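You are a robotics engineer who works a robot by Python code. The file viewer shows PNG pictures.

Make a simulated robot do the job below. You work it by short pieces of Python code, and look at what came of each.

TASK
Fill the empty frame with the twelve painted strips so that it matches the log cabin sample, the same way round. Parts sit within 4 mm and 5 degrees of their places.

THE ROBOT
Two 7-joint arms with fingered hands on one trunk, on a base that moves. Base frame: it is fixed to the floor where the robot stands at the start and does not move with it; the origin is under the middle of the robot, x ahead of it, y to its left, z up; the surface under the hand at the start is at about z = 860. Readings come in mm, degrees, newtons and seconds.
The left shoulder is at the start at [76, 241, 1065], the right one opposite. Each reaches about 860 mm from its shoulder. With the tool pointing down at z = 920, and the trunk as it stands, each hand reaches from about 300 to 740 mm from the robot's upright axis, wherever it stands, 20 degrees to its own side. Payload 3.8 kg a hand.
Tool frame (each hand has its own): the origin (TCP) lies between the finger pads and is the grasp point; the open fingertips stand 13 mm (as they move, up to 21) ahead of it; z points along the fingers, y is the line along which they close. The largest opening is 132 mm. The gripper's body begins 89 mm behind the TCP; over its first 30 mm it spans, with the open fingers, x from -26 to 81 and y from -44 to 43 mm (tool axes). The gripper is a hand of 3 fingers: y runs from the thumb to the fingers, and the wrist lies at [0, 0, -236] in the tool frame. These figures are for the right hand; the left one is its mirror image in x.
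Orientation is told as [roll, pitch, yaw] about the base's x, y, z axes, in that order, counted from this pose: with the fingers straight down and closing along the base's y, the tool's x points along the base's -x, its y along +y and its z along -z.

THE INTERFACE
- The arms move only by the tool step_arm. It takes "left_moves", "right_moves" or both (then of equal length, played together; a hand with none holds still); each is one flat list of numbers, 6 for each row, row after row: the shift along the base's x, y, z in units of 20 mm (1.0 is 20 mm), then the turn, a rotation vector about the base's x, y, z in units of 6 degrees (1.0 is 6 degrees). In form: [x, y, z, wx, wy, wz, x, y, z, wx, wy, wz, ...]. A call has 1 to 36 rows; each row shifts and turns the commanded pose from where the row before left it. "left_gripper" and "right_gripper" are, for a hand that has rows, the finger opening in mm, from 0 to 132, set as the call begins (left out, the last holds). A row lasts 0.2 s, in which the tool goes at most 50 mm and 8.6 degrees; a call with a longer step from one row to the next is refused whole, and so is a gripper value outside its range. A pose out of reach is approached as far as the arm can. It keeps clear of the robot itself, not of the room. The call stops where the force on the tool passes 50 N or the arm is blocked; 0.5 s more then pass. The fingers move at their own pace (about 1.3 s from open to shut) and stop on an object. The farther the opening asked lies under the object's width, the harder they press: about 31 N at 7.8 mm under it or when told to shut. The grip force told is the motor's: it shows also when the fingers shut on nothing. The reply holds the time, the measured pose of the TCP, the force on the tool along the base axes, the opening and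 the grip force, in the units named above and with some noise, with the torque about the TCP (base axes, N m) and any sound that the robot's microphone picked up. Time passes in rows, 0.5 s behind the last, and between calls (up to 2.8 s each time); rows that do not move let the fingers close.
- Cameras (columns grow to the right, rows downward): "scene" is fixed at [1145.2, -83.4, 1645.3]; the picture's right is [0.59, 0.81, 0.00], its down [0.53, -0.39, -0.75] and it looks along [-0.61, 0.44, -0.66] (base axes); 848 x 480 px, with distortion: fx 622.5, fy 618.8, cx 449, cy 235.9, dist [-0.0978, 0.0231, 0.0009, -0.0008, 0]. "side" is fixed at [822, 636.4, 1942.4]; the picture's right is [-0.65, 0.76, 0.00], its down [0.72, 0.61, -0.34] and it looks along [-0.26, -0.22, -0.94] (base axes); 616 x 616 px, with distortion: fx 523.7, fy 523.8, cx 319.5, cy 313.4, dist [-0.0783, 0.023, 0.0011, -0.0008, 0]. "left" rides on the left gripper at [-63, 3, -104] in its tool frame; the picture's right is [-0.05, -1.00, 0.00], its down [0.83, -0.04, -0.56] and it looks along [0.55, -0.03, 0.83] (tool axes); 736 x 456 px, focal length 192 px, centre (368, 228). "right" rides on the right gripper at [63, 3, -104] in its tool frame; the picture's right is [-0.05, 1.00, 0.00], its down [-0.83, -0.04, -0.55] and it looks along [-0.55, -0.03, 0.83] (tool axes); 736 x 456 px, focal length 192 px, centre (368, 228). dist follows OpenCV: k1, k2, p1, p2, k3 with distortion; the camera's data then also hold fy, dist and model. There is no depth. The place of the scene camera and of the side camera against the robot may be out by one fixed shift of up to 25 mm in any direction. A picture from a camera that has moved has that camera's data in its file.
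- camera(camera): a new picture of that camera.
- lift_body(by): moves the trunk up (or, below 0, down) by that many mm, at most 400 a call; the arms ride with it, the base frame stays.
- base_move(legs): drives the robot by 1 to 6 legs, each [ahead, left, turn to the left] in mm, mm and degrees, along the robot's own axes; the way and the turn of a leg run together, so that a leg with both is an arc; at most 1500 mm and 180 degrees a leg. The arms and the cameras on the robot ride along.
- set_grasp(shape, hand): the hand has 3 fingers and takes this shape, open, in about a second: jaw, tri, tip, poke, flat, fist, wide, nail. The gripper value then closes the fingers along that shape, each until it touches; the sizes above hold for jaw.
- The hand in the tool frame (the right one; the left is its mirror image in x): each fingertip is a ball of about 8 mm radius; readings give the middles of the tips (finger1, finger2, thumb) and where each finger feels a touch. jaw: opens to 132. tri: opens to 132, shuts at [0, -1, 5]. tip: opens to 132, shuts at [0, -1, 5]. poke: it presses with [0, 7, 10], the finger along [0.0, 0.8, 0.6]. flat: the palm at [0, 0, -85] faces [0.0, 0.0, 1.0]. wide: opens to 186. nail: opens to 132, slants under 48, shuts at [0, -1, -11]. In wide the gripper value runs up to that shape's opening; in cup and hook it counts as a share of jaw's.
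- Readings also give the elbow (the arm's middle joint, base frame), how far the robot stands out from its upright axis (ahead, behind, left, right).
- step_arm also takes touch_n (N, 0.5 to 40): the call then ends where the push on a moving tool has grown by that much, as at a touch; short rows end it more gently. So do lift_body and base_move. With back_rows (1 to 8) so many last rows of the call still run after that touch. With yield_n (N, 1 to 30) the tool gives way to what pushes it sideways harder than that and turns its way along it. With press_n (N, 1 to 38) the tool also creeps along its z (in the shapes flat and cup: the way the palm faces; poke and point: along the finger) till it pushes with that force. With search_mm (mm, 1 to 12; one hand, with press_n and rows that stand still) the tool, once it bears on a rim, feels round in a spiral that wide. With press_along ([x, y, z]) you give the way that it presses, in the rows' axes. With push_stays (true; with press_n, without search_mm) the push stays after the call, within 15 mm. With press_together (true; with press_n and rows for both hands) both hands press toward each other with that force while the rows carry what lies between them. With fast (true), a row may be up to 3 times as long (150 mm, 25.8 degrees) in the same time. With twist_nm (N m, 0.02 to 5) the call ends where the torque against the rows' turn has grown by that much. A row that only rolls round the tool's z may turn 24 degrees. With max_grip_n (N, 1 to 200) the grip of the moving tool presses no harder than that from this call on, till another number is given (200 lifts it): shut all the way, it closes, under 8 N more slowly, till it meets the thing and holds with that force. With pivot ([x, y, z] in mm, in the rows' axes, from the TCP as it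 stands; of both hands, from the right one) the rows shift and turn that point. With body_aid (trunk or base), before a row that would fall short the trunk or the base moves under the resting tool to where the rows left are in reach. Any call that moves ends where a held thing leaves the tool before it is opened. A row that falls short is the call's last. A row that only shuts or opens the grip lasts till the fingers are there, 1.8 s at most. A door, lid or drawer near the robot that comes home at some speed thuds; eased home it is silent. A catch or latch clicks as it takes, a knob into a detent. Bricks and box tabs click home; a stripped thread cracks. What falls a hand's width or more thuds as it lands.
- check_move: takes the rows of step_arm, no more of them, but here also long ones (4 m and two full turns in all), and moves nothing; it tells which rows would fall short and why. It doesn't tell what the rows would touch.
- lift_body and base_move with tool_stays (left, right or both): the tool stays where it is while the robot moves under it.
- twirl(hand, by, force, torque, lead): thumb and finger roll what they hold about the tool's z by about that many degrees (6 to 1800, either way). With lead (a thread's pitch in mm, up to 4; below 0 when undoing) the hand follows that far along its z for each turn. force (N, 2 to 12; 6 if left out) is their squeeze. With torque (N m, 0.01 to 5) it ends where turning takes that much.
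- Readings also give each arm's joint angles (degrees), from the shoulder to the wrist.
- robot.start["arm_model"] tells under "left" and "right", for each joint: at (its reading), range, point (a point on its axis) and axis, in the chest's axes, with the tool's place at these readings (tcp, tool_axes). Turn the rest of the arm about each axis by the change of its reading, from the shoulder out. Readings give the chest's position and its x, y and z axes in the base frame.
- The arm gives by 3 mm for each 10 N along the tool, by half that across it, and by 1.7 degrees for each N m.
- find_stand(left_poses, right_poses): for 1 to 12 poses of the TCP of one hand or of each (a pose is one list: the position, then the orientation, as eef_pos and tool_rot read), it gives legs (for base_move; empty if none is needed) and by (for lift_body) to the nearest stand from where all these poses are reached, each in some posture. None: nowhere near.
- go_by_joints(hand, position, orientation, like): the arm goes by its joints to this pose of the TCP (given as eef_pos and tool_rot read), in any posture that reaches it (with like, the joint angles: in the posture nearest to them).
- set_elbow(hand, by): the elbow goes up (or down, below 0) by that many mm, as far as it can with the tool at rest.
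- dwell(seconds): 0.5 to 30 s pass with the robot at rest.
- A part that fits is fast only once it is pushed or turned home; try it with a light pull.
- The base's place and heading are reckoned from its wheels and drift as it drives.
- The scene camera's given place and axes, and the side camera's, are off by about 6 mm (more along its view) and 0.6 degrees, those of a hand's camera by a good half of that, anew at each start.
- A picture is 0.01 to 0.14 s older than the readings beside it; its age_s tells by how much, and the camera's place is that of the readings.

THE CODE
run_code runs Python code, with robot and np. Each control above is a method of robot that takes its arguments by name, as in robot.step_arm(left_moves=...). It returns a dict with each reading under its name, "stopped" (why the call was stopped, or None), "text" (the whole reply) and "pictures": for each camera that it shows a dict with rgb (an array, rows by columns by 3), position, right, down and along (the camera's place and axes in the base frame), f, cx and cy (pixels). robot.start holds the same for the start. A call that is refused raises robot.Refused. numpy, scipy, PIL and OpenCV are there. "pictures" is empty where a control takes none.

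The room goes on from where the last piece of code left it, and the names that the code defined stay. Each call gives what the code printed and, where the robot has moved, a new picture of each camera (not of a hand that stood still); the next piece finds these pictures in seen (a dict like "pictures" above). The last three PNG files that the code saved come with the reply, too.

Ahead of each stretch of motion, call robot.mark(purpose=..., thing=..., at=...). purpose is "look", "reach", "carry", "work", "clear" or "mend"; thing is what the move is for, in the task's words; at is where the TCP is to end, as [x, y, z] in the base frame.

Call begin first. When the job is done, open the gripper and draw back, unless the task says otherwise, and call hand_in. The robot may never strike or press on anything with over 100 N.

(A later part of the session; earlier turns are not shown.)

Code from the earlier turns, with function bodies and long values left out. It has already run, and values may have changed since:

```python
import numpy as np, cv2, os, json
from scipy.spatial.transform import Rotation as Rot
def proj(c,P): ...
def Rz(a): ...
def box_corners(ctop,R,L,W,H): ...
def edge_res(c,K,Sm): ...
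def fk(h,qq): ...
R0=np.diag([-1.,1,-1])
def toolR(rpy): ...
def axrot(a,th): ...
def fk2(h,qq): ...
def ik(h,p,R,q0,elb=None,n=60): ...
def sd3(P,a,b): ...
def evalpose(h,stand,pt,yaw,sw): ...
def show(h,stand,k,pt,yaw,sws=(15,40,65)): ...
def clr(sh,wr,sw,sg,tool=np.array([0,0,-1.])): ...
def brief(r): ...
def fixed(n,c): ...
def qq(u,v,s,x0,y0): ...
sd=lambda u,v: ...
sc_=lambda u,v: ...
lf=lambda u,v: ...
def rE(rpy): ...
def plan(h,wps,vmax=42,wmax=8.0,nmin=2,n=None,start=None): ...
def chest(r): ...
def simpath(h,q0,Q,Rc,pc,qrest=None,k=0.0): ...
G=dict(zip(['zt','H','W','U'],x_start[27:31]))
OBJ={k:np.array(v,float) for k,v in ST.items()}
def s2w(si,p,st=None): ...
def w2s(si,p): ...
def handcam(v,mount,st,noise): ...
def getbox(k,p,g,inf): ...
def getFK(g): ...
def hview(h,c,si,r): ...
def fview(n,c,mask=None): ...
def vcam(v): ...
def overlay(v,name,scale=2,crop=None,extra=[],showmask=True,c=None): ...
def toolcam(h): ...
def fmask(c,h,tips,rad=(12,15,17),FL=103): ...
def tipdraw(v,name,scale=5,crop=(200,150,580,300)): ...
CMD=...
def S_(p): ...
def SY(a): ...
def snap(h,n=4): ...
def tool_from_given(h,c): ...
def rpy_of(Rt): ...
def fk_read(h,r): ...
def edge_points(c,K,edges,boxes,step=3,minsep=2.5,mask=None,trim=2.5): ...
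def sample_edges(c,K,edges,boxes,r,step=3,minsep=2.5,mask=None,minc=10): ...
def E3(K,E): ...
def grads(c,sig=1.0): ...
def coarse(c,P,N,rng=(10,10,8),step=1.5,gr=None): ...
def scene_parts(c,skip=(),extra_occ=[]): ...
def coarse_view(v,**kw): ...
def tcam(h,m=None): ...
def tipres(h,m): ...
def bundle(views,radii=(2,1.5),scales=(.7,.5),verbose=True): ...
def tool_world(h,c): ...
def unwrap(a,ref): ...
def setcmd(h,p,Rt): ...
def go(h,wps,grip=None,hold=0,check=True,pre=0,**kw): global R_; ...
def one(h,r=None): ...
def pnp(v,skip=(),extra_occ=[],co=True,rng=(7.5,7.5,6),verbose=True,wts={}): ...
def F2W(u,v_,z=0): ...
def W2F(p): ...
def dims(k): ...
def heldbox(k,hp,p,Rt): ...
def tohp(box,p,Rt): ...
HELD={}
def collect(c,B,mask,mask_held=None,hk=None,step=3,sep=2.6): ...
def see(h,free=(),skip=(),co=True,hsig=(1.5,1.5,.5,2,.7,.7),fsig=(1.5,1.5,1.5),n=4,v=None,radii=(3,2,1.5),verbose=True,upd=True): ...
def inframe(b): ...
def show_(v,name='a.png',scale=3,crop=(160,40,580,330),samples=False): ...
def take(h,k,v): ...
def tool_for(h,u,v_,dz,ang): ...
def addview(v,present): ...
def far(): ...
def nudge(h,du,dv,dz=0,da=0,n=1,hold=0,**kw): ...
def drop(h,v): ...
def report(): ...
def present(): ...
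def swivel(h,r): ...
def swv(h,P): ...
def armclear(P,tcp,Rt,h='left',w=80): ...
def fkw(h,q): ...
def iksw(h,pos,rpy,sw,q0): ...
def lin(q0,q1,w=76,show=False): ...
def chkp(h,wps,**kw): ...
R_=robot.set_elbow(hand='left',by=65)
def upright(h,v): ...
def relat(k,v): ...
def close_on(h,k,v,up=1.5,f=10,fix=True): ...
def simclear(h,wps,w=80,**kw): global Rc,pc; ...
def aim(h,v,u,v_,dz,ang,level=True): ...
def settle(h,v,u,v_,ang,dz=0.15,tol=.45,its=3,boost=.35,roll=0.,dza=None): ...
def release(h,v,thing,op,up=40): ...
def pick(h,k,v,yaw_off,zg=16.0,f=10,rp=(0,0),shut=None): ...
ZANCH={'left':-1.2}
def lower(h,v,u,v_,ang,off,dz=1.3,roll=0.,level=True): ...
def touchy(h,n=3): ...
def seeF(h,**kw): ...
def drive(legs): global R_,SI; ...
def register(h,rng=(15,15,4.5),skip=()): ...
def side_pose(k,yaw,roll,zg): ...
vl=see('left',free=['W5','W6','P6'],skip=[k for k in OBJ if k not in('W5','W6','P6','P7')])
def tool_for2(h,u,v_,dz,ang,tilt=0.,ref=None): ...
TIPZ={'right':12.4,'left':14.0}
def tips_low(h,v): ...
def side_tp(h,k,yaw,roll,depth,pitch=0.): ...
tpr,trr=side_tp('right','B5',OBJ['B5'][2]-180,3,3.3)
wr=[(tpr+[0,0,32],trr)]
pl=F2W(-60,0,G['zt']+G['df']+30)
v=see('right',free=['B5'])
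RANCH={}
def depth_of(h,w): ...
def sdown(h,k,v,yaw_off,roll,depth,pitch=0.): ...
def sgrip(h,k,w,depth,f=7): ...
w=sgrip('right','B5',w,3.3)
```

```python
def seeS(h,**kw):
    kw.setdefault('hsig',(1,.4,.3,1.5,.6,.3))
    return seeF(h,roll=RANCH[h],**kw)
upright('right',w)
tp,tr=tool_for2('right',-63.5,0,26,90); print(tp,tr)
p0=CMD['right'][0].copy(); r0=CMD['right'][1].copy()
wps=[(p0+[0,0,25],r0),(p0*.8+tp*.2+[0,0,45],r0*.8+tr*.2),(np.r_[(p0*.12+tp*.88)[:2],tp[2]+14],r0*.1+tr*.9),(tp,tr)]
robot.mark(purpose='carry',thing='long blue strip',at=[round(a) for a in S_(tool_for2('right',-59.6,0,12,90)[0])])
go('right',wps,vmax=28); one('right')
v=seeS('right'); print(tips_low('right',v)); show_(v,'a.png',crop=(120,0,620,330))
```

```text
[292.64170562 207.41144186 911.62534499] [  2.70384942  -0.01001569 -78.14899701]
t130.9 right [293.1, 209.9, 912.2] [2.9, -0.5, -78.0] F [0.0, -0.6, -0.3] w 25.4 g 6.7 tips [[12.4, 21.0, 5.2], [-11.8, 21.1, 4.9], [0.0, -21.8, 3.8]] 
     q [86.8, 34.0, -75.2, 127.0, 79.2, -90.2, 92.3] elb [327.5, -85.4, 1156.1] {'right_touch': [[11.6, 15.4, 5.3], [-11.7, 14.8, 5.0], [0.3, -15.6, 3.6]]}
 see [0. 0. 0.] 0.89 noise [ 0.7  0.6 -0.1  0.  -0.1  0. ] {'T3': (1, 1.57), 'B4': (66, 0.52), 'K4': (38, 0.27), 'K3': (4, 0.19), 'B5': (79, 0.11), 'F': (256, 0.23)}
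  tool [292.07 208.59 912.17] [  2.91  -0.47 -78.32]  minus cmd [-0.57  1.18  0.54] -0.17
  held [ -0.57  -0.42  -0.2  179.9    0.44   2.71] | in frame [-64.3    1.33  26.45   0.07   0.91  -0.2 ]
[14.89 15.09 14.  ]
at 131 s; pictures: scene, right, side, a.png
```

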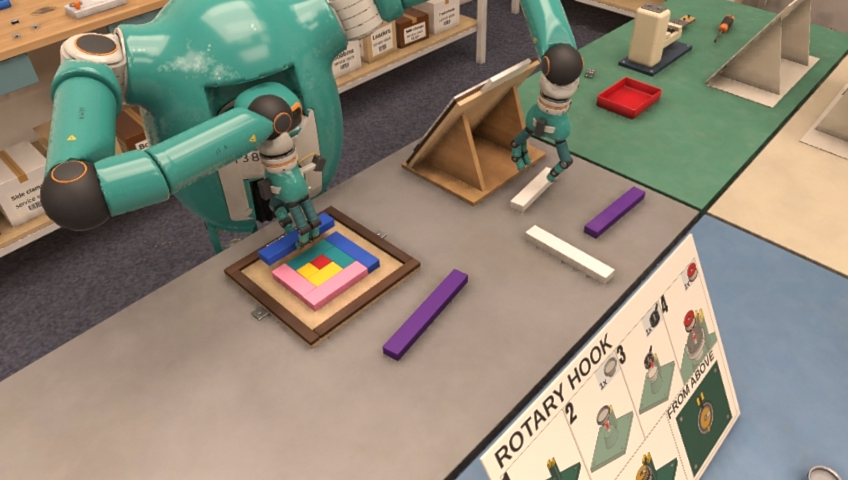

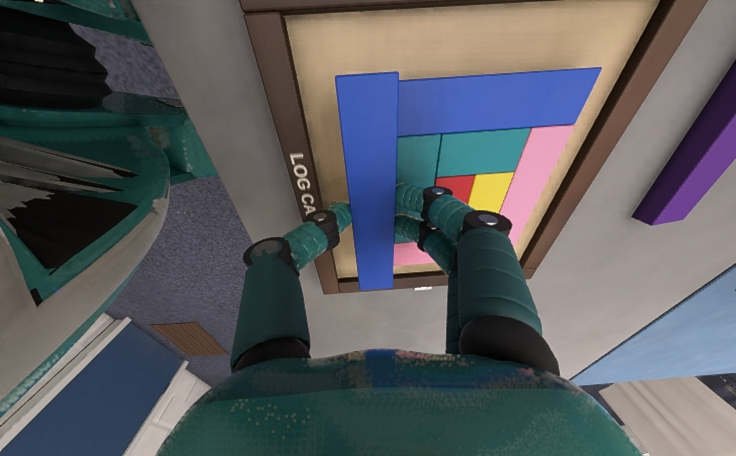

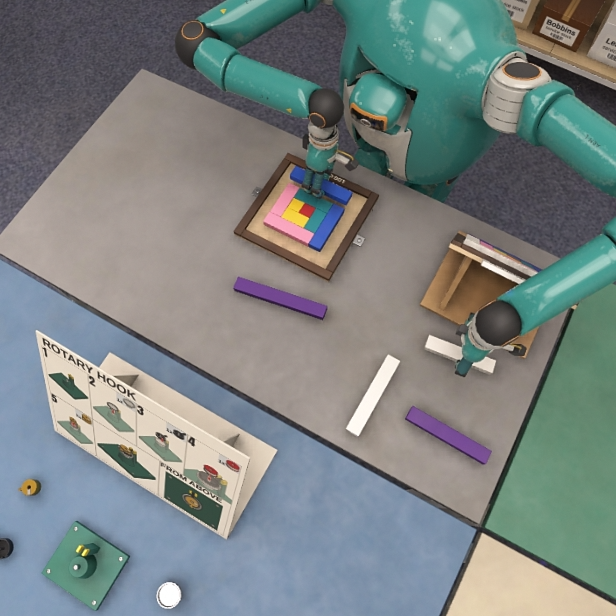

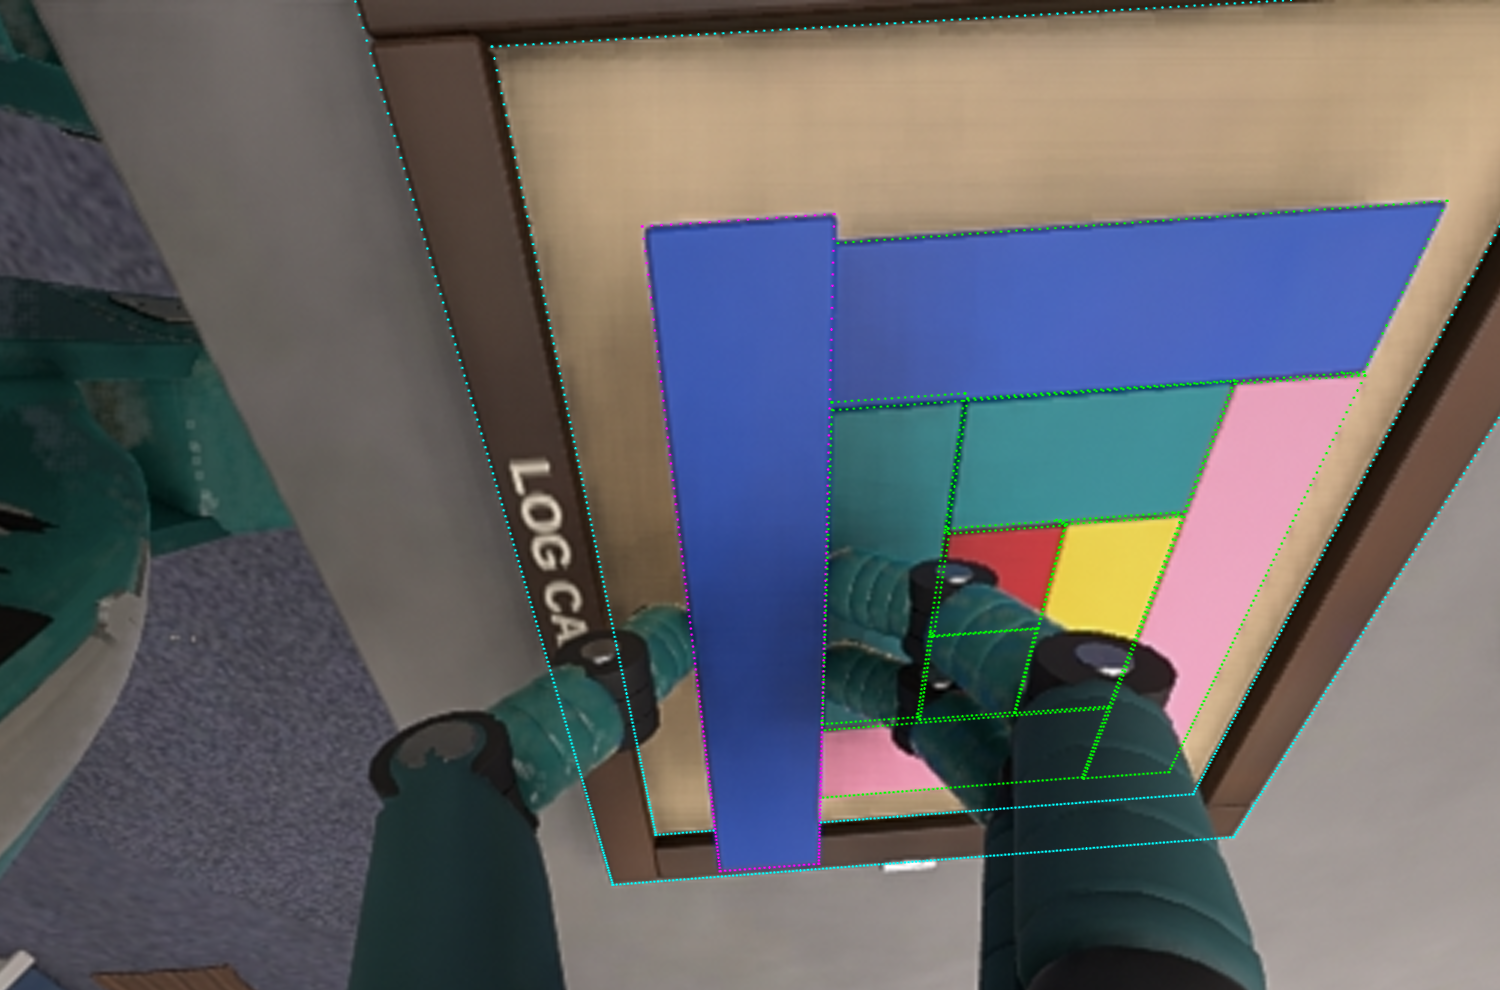

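```python
def slower(h,v,u,v_,ang,clear=1.0,tilt=0.,vmax=7):
    upright(h,v); tp,tr=tool_for2(h,u,v_,12,ang,tilt)
    tp[2]+=clear-tips_low(h,{'p':tp,'Rt':toolR(tr)})[:2].min()
    mid=tp.copy(); mid[2]=tp[2]+.5*(CMD[h][0][2]-tp[2])
    go(h,[(mid,tr),(tp,tr)],vmax=vmax,hold=1); one(h)
    w=seeS(h); print('  tips over tops',tips_low(h,w)); return w
v=slower('right',v,-62.3,0,90); show_(v,'a.png',crop=(120,0,620,330))
```

```text
t132.0 right [296.1, 210.3, 900.4] [3.0, 0.5, -78.3] F [-0.6, 0.1, 2.7] w 25.4 g 7.0 tips [[12.4, 21.0, 5.2], [-11.8, 21.1, 4.9], [0.0, -21.8, 3.8]] 
     q [85.0, 34.6, -76.2, 126.5, 76.9, -88.6, 91.3] elb [320.8, -90.6, 1146.5] {'right_touch': [[10.3, 14.5, 5.3], [-13.5, 16.7, 8.1], [0.4, -15.3, 3.1]]}
 see [0. 0. 0.] 0.88 noise [-0.7  0.3 -0.5  0.   0.2  0. ] {'B4': (74, 0.16), 'K4': (42, 0.22), 'K3': (6, 0.35), 'B5': (87, 0.13), 'F': (229, 0.08)}
  tool [295.18 207.31 898.9 ] [  3.1    0.56 -78.44]  minus cmd [ 0.89 -0.38  0.56] -0.05
  held [ -0.53  -0.58  -0.2  179.99   0.59   2.71] | in frame [-61.67  -0.51  13.17   0.04   0.04  -0.39]
  tips over tops [1.92 1.68 0.67]
at 132 s; pictures: scene, right, side, a.png
```

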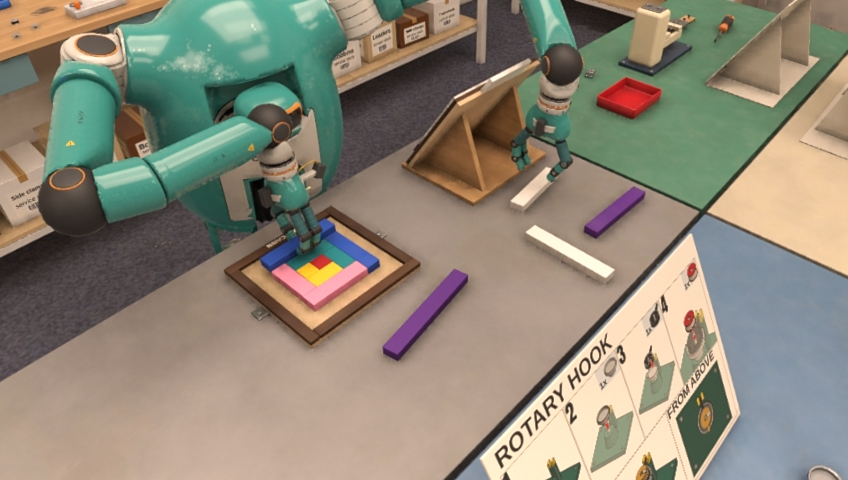

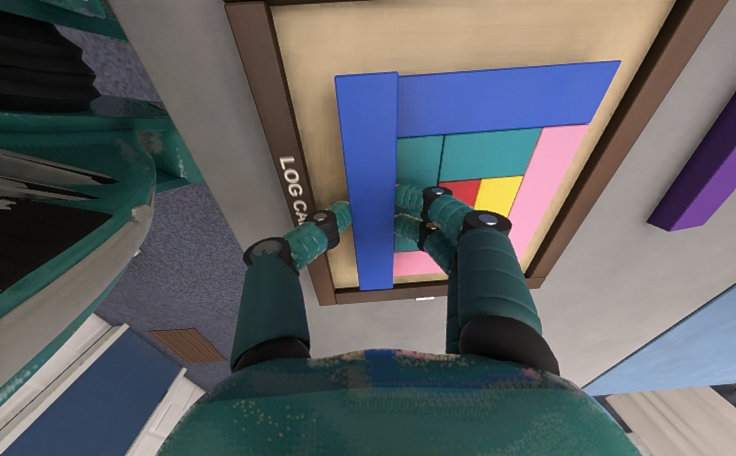

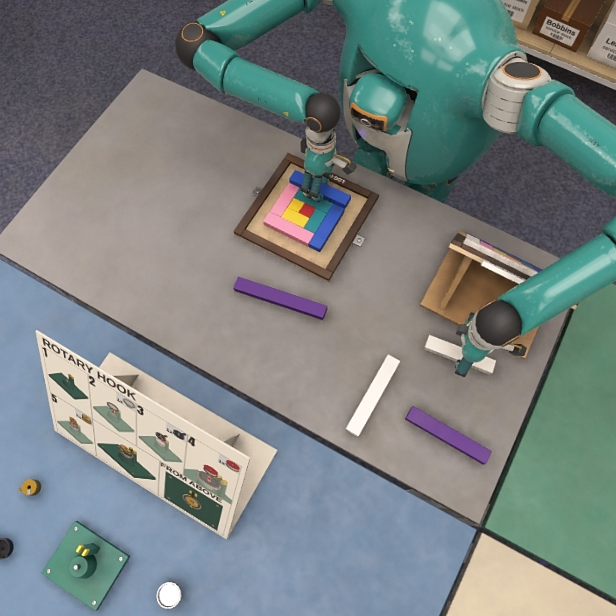

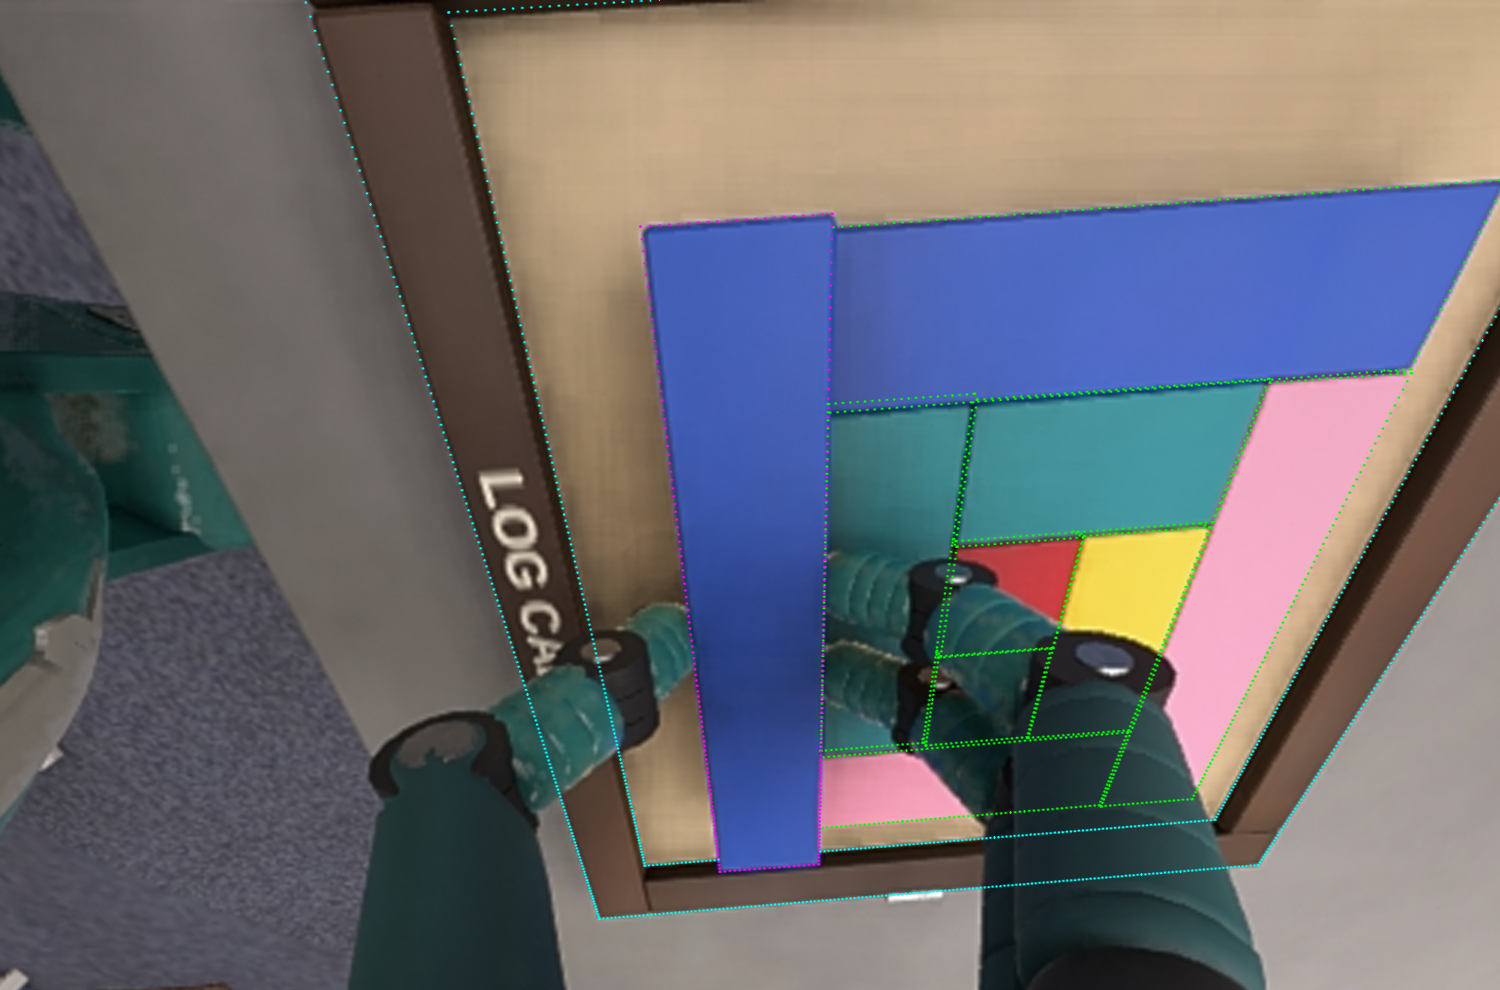

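```python
TIPZ['right']=14.3
upright('right',v); nudge('right',2.6,.6,.7,n=2,hold=2); one('right'); print(R_.get('right_mean force'))
v=seeS('right',free=['B4','K3']); print(tips_low('right',v)); report(); show_(v,'a.png',crop=(120,0,620,330))
```

```text
t132.9 right [298.3, 211.0, 899.6] [3.0, 0.5, -78.3] F [-1.0, -0.6, 3.3] w 25.3 g 6.6 tips [[12.0, 19.8, 5.2], [-12.0, 19.3, 4.5], [0.0, -21.8, 3.8]] 
     q [85.1, 34.5, -76.1, 126.1, 77.0, -88.6, 91.0] elb [322.5, -90.1, 1143.8] {'right_touch': [[11.1, 15.9, 6.8], [-12.5, 15.7, 8.0], [-0.5, -15.8, 5.0]]}
[-1.43, -0.51, 3.2]
 see [0. 0. 0.] 0.85 noise [ 0.7 -0.  -0.1 -0.  -0.   0. ] {'B4': (64, 0.12), 'K4': (41, 0.59), 'K3': (6, 0.1), 'B5': (110, 0.16), 'F': (245, 0.09)}
  tool [296.67 208.77 899.05] [  2.99   0.49 -78.45]  minus cmd [-0.94  0.36 -0.55] -0.01
  held [ -0.53  -0.88  -0.24 179.94   0.93   2.71] | in frame [-60.21   0.63  13.34  -0.05   0.44  -0.28]
[ 0.11 -0.1  -1.04]
   Y1 off u,v [-0.4   0.47] deg 0.27
   Y2 off u,v [-0.77  0.17] deg -0.24
   T2 off u,v [-0.47  0.38] deg 0.06
   T3 off u,v [-0.35  1.42] deg -0.01
   K3 off u,v [-0.93  0.16] deg 0.25
   K4 off u,v [-0.91 -0.31] deg -0.1
   B4 off u,v [ 0.23 -0.03] deg 0.05
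   R1 off u,v [-0.   -0.12] deg 0.1
at 133 s; pictures: scene, side, a.png
```

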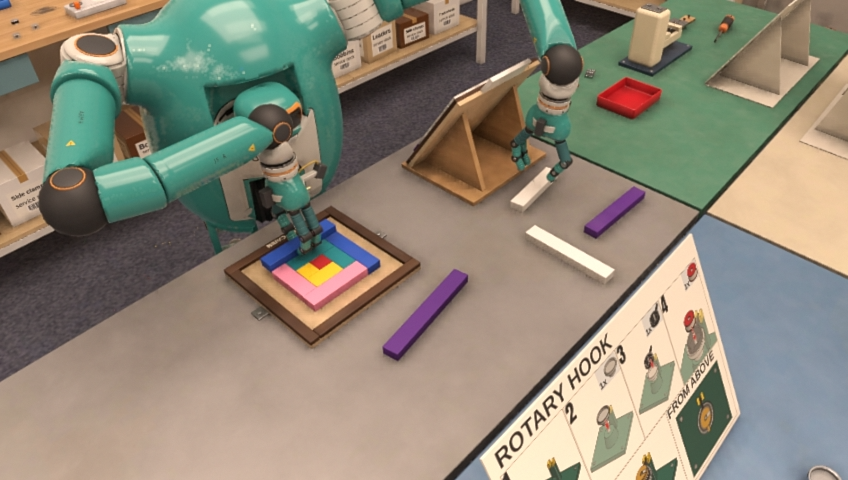

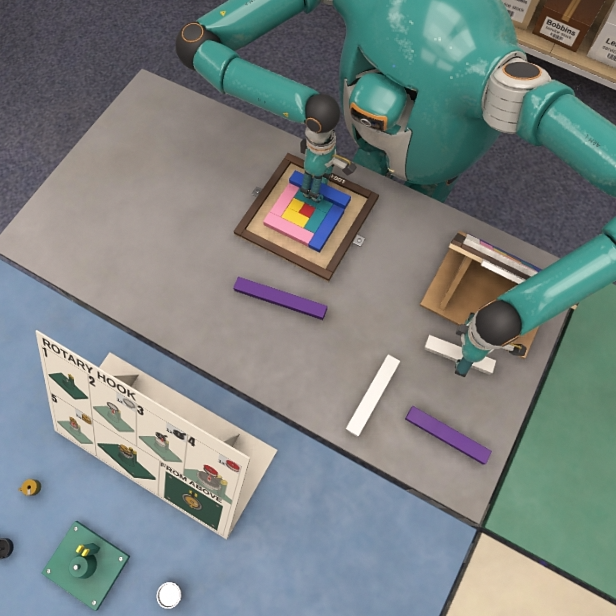

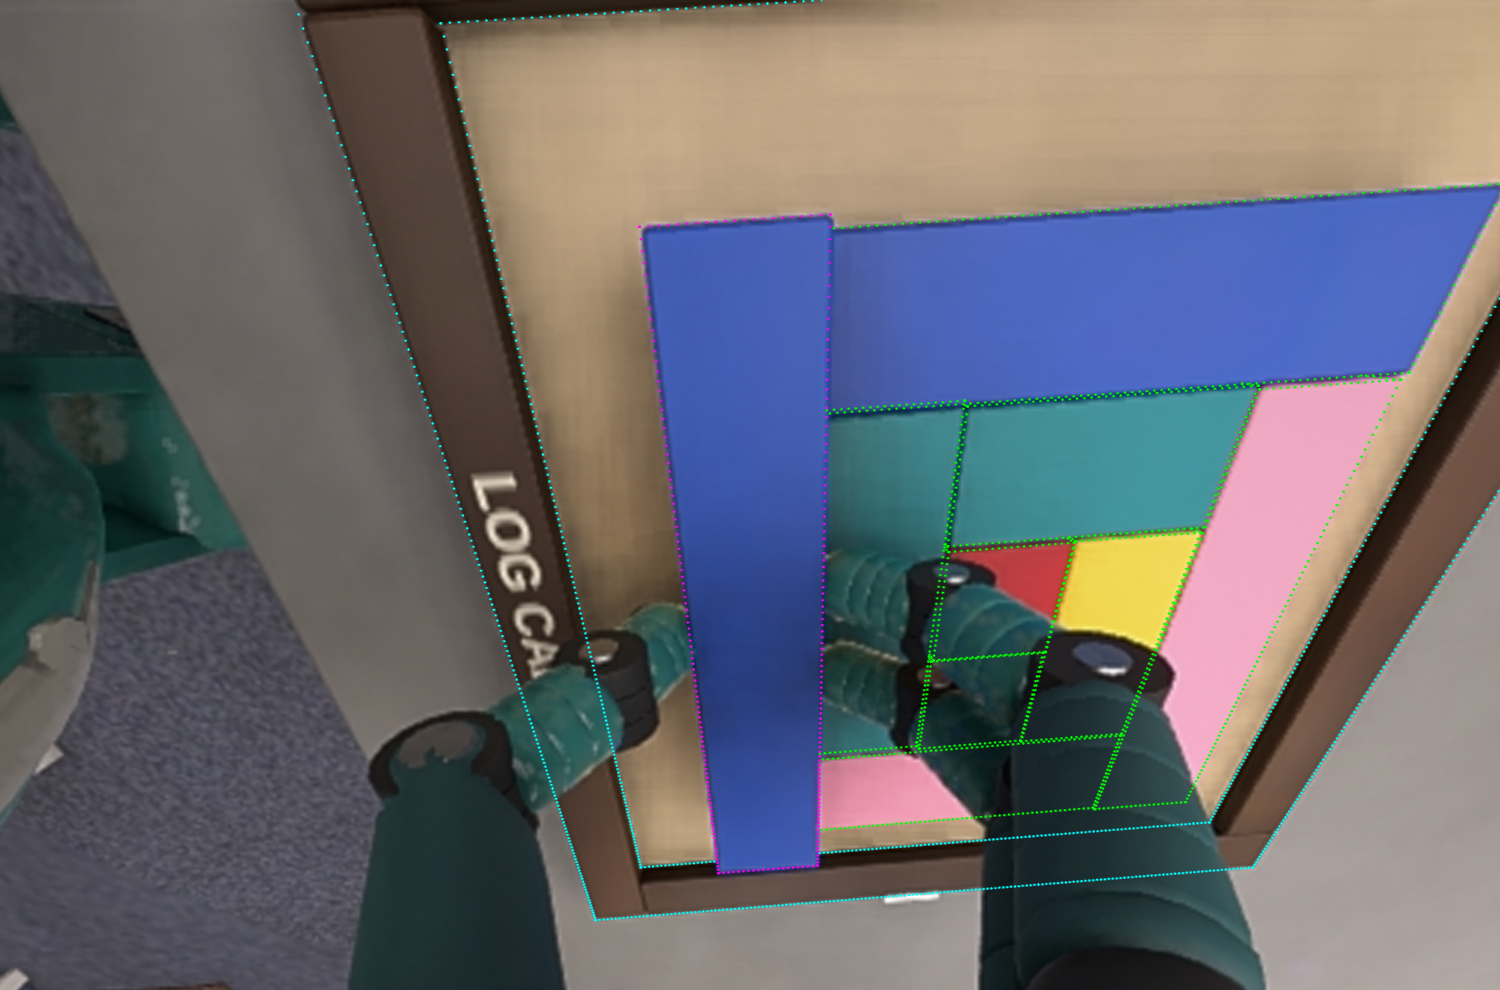

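```python
OBJ['T3'][:2]=F2W(-30.28,.3)[:2]
for it in range(2):
    v=see('right',skip=far(),v=v,free=['B4','K4'],hsig=(1,1,.3,1.5,.6,.3),radii=(3,2,1.5))
report(); show_(v,'a.png',scale=4,crop=(320,30,660,300))
```

```text
see [-1.5  0.   0. ] 0.89 noise [ 1.   0.2 -0.2 -0.  -0.1 -0. ] {'B4': (64, 0.12), 'K4': (41, 0.08), 'K3': (6, 0.12), 'B5': (111, 0.12), 'F': (246, 0.1)}
  tool [296.85 208.77 899.21] [  2.94   0.52 -78.42]  minus cmd [-0.76  0.35 -0.39] 0.02
  held [ -0.51  -0.97  -0.18 179.87   1.04   2.7 ] | in frame [-60.13   0.61  13.44  -0.09   0.51  -0.23]
 see [-1.5  0.   0. ] 0.9 noise [ 1.   0.2 -0.2 -0.  -0.1 -0. ] {'B4': (64, 0.12), 'K4': (41, 0.08), 'K3': (6, 0.12), 'B5': (111, 0.12), 'F': (246, 0.1)}
  tool [296.86 208.77 899.21] [  2.93   0.52 -78.42]  minus cmd [-0.76  0.35 -0.39] 0.02
  held [ -0.5   -0.97  -0.14 179.87   1.08   2.69] | in frame [-60.12   0.62  13.4   -0.09   0.55  -0.24]
   Y1 off u,v [-0.4   0.47] deg 0.27
   Y2 off u,v [-0.77  0.17] deg -0.24
   T2 off u,v [-0.47  0.38] deg 0.06
   T3 off u,v [-0.35  0.3 ] deg -0.01
   K3 off u,v [-0.93  0.16] deg 0.25
   K4 off u,v [-0.13 -0.31] deg 0.11
   B4 off u,v [ 0.44 -0.01] deg 0.08
   R1 off u,v [-0.   -0.12] deg 0.1
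at 133 s; pictures: a.png
```

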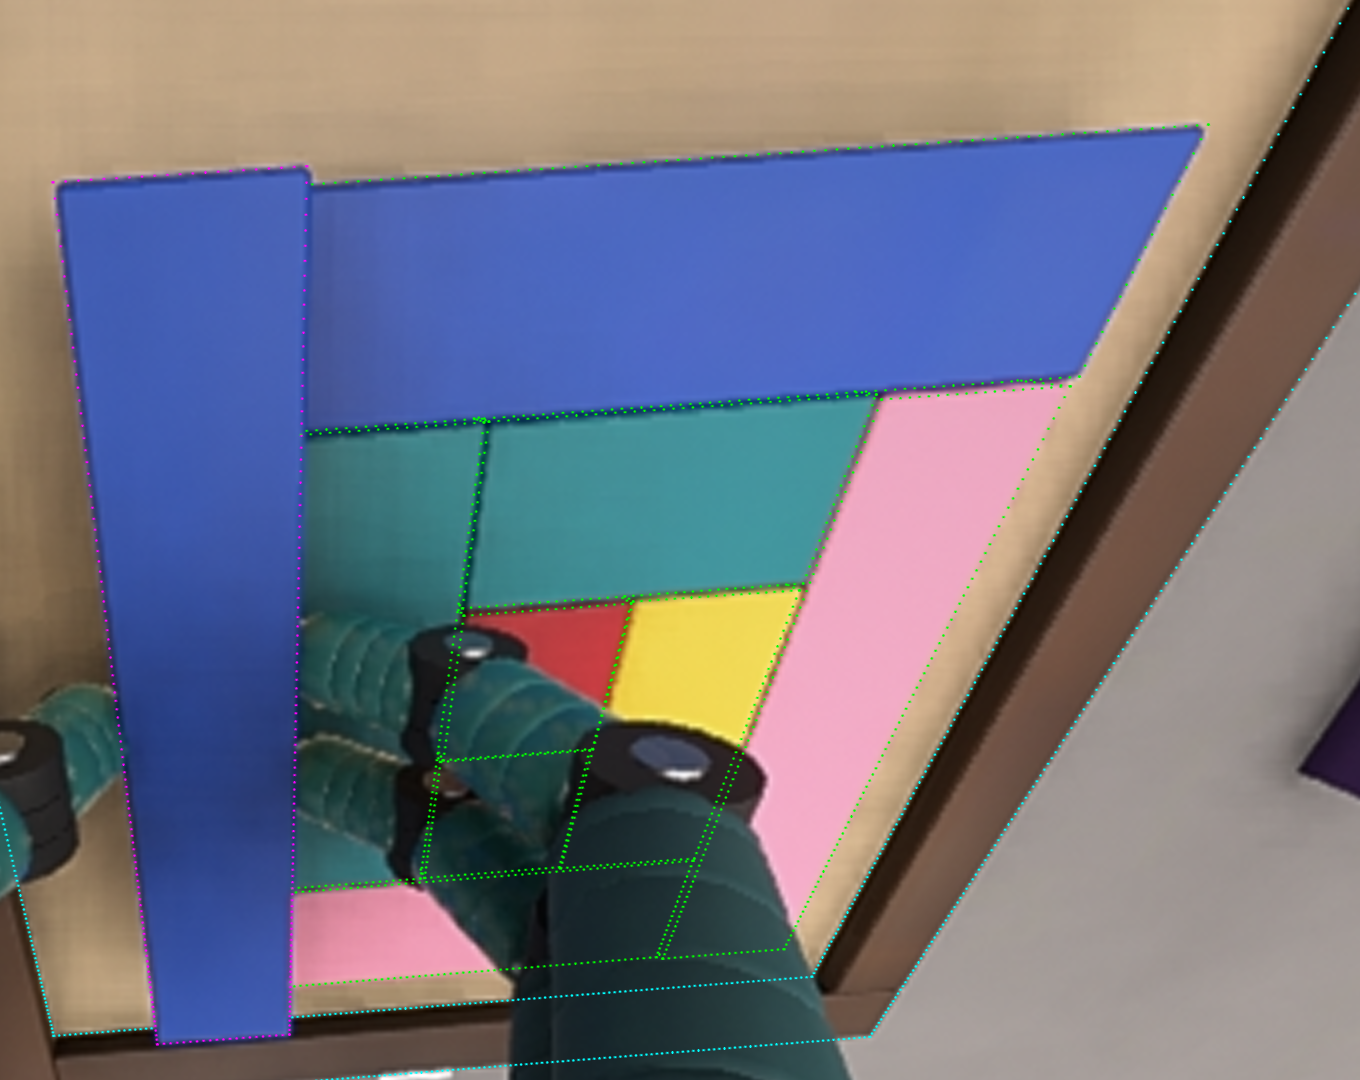

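```python
v5=v
import copy
H0=copy.deepcopy(HELD['right'])
_=see('right',skip=far(),v=dict(v),hsig=(1,1,.3,1.5,.6,5),upd=False)
OBJ['K3'][:2]=F2W(-.2,-59.7)[:2]
w=release('right',v,'long blue strip',44,up=42); show_(w,'a.png',crop=(120,0,620,330))
```

```text
see [-1.5  0.   0. ] 0.9 noise [ 1.   0.2 -0.2 -0.  -0.1 -0. ] {'B4': (64, 0.12), 'K4': (41, 0.08), 'K3': (6, 0.12), 'B5': (111, 0.12), 'F': (246, 0.1)}
  tool [296.86 208.77 899.21] [  2.93   0.52 -78.42]  minus cmd [-0.76  0.35 -0.39] 0.02
  held [ -0.5   -0.99  -0.1  179.87   1.11   2.03] | in frame [-60.14   0.62  13.36  -0.09   0.58  -0.9 ]
t135.4 right [299.3, 212.1, 940.9] [2.9, 0.6, -78.4] F [-0.9, 0.1, 0.0] w 44.3 g 0.1 tips [[12.4, 31.0, 6.0], [-11.6, 30.2, 4.7], [0.4, -30.6, 4.2]] 
     q [89.5, 35.7, -72.2, 127.0, 83.7, -90.3, 91.6] elb [326.1, -88.9, 1174.3] {}
 see [-1.5 -1.5  1.5] 0.92 noise [ 1.3 -0.9  0.3 -0.   0.1 -0. ] {'B4': (70, 0.11), 'K4': (29, 0.15), 'K3': (7, 0.38), 'B5': (64, 0.1), 'F': (284, 0.08)}
  tool [297.05 209.55 939.55] [  2.89   0.55 -78.46]  minus cmd [ 0.19  0.79 -1.67] -0.05
   Y1 off u,v [-0.4   0.47] deg 0.27
   Y2 off u,v [-0.77  0.17] deg -0.24
   T2 off u,v [-0.47  0.38] deg 0.06
   T3 off u,v [-0.35  0.3 ] deg -0.01
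   K3 off u,v [-0.2   0.17] deg 0.25
   K4 off u,v [-0.13 -0.31] deg 0.11
   B4 off u,v [ 0.44 -0.01] deg 0.08
   B5 off u,v [-1.42 -0.15] deg 0.13
   R1 off u,v [-0.   -0.12] deg 0.1
at 135 s; pictures: scene, right, side, a.png
```

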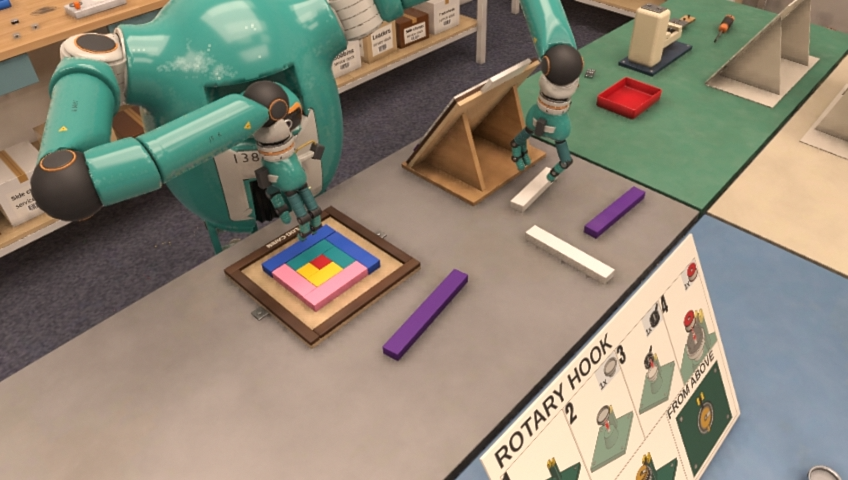

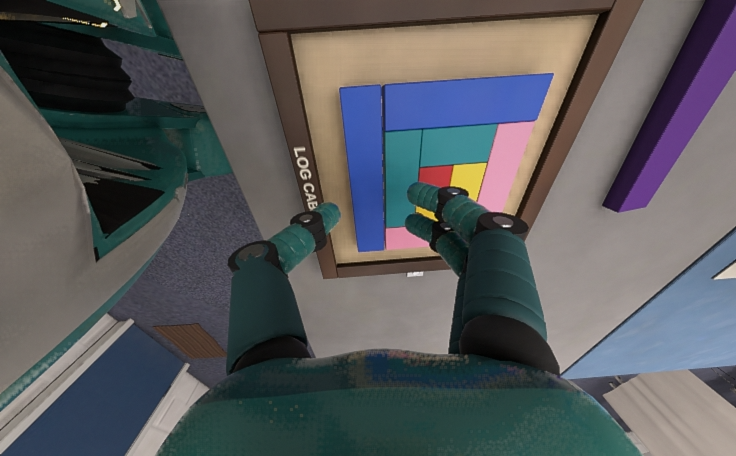

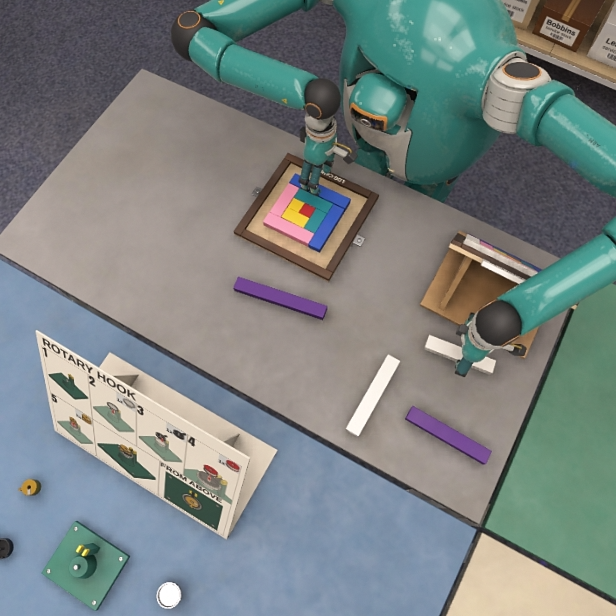

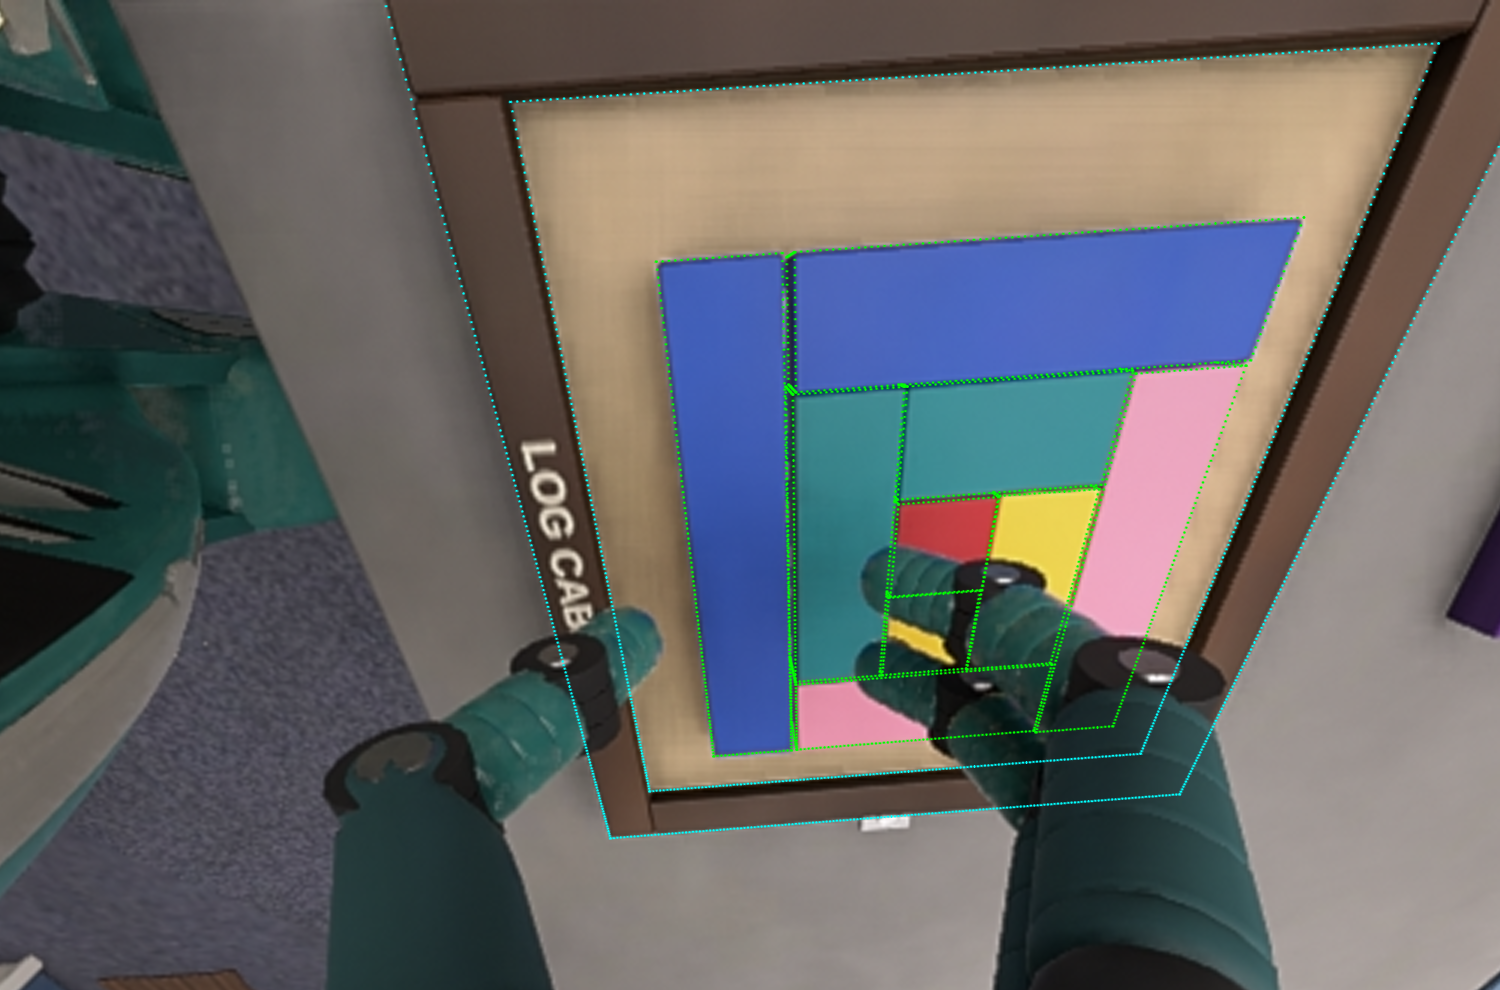

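```python
OBJ['T3'][:2]=F2W(-29.4,.6)[:2]
tpr,trr=side_tp('right','P7',OBJ['P7'][2]-180,3,4.0); print(tpr,trr,tpr[2]-G['zt'])
p0=CMD['right'][0].copy(); r0=CMD['right'][1].copy()
wr=[(np.r_[(p0*.35+tpr*.65)[:2],938],r0*.35+trr*.65),(tpr+[0,0,32],trr)]
print(chkp('right',wr+[(tpr,trr)]))
robot.mark(purpose='reach',thing='longest purple strip',at=[round(a) for a in S_(tpr)])
go('right',wr,vmax=36); one('right')
v=see('right',free=['P7']); print(OBJ['P7'],relat('P7',v)); show_(v,'a.png',scale=2,crop=None)
```

```text
[552.6749805  311.84834188 878.45896813] [  3.           0.         -69.02324011] 18.08430989861597
every row is in reach
t137.8 right [553.0, 314.8, 912.0] [2.4, 0.1, -68.7] F [-0.2, 0.4, -0.3] w 44.4 g 0.1 tips [[11.8, 30.4, 5.1], [-11.6, 30.2, 4.7], [0.4, -30.6, 4.2]] 
     q [97.6, 2.2, -71.7, 39.0, 83.8, -84.9, 28.7] elb [330.7, 103.2, 1167.9] {}
 see [-1.5  0.   0. ] 0.89 noise [ 1.2 -0.8  0.4 -0.2 -0.1  0. ] {'T3': (24, 0.1), 'B4': (118, 0.32), 'P7': (97, 0.42), 'K4': (58, 0.1), 'K3': (29, 0.1), 'B5': (55, 0.29), 'F': (290, 0.24)}
  tool [552.77 311.34 910.35] [  2.4   -0.11 -69.01]  minus cmd [ 0.1  -0.51 -0.1 ] 0.01
[553.12805836 312.22745577 110.77583446] [  0.77  -0.74  33.03 179.79  -0.1    2.4 ]
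at 138 s; pictures: scene, right, side, a.png
```

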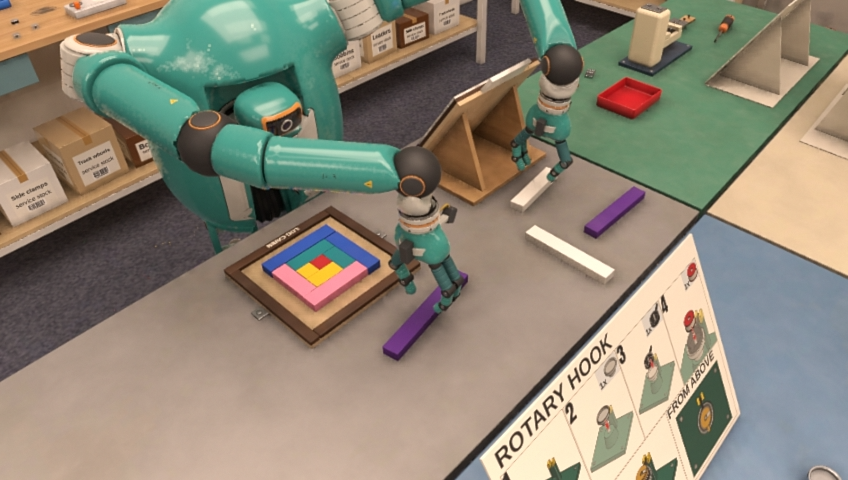

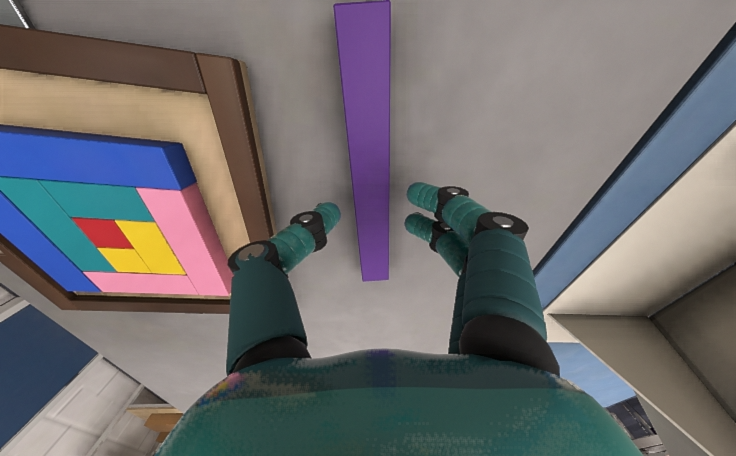

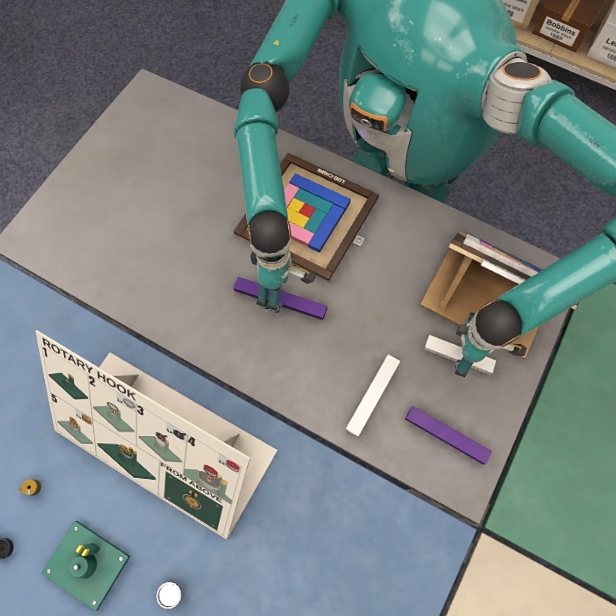

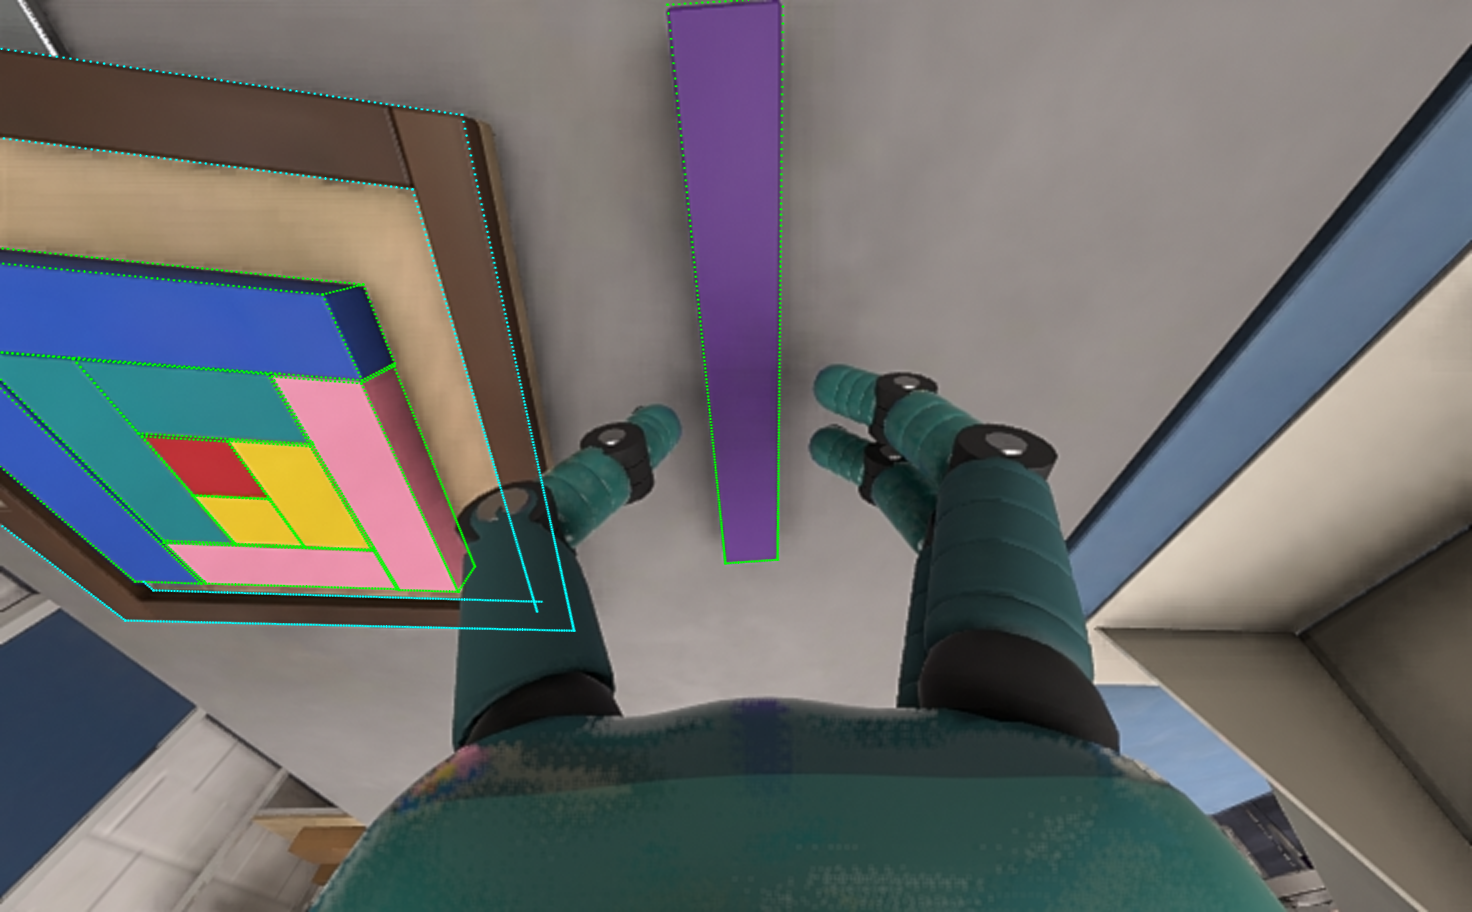

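```python
c=v['cam']; K=box_corners(*v['B']['P7']); print(K.round(1)); print(proj(c,K).round(2))
e=v['E']['P7']; r=edge_res(c,K,e)
for key in sorted(set(map(tuple,e[:,:2].astype(int)))):
    m=(e[:,0]==key[0])&(e[:,1]==key[1]); print(key,m.sum(),r[m][:5].round(2),r[m][-5:].round(2),np.median(r[m]).round(2))
im=c['imf']; print(im.shape,im.dtype)
print(np.round(im[0:8,355:366].mean(1),2))
print(np.round(im[275:286,370:381].mean(1),2))
show_(v,'a.png',scale=10,crop=(320,0,410,40)); show_(v,'b.png',scale=10,crop=(340,255,410,295))
v7=v
```

```text
[[603.7 219.8 877.3]
 [529.7 414.9 877.3]
 [502.5 404.6 877.3]
 [576.6 209.5 877.3]
 [603.7 219.8 860.4]
 [529.7 414.9 860.4]
 [502.5 404.6 860.4]
 [576.6 209.5 860.4]]
[[388.32 279.36]
 [391.07  -1.65]
 [333.28   1.88]
 [362.22 281.17]
 [386.47 268.18]
 [386.9   10.94]
 [336.43  14.03]
 [361.97 269.87]]
(np.int64(0), np.int64(1)) 45 [-0.1  -0.05 -0.05 -0.01  0.04] [0.26 0.32 0.39 0.5  0.59] 0.21
(np.int64(2), np.int64(3)) 45 [-0.66 -0.81 -1.09  0.73  0.59] [-0.75 -0.47 -0.74 -0.58 -0.43] 0.67
(np.int64(3), np.int64(0)) 7 [ 0.07  0.16  0.03 -0.09 -0.19] [ 0.03 -0.09 -0.19  0.13  0.04] 0.04
(456, 736, 3) float32
[[117.05 108.73 108.39]
 [112.43  97.75 114.61]
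 [ 76.2   51.48  93.18]
 [ 83.43  50.84 110.64]
 [108.27  72.82 138.41]
 [107.27  71.43 137.52]
 [106.66  70.91 136.77]
 [107.16  71.41 137.2 ]]
[[109.93  70.   142.39]
 [110.3   70.23 142.86]
 [110.52  70.41 143.45]
 [109.75  70.68 142.27]
 [105.82  71.07 134.09]
 [114.02  88.7  130.77]
 [149.18 134.5  151.14]
 [145.66 137.09 138.32]
 [144.93 137.64 134.66]
 [146.7  139.23 136.14]
 [147.43 139.75 136.98]]
at 138 s; pictures: a.png, b.png
```

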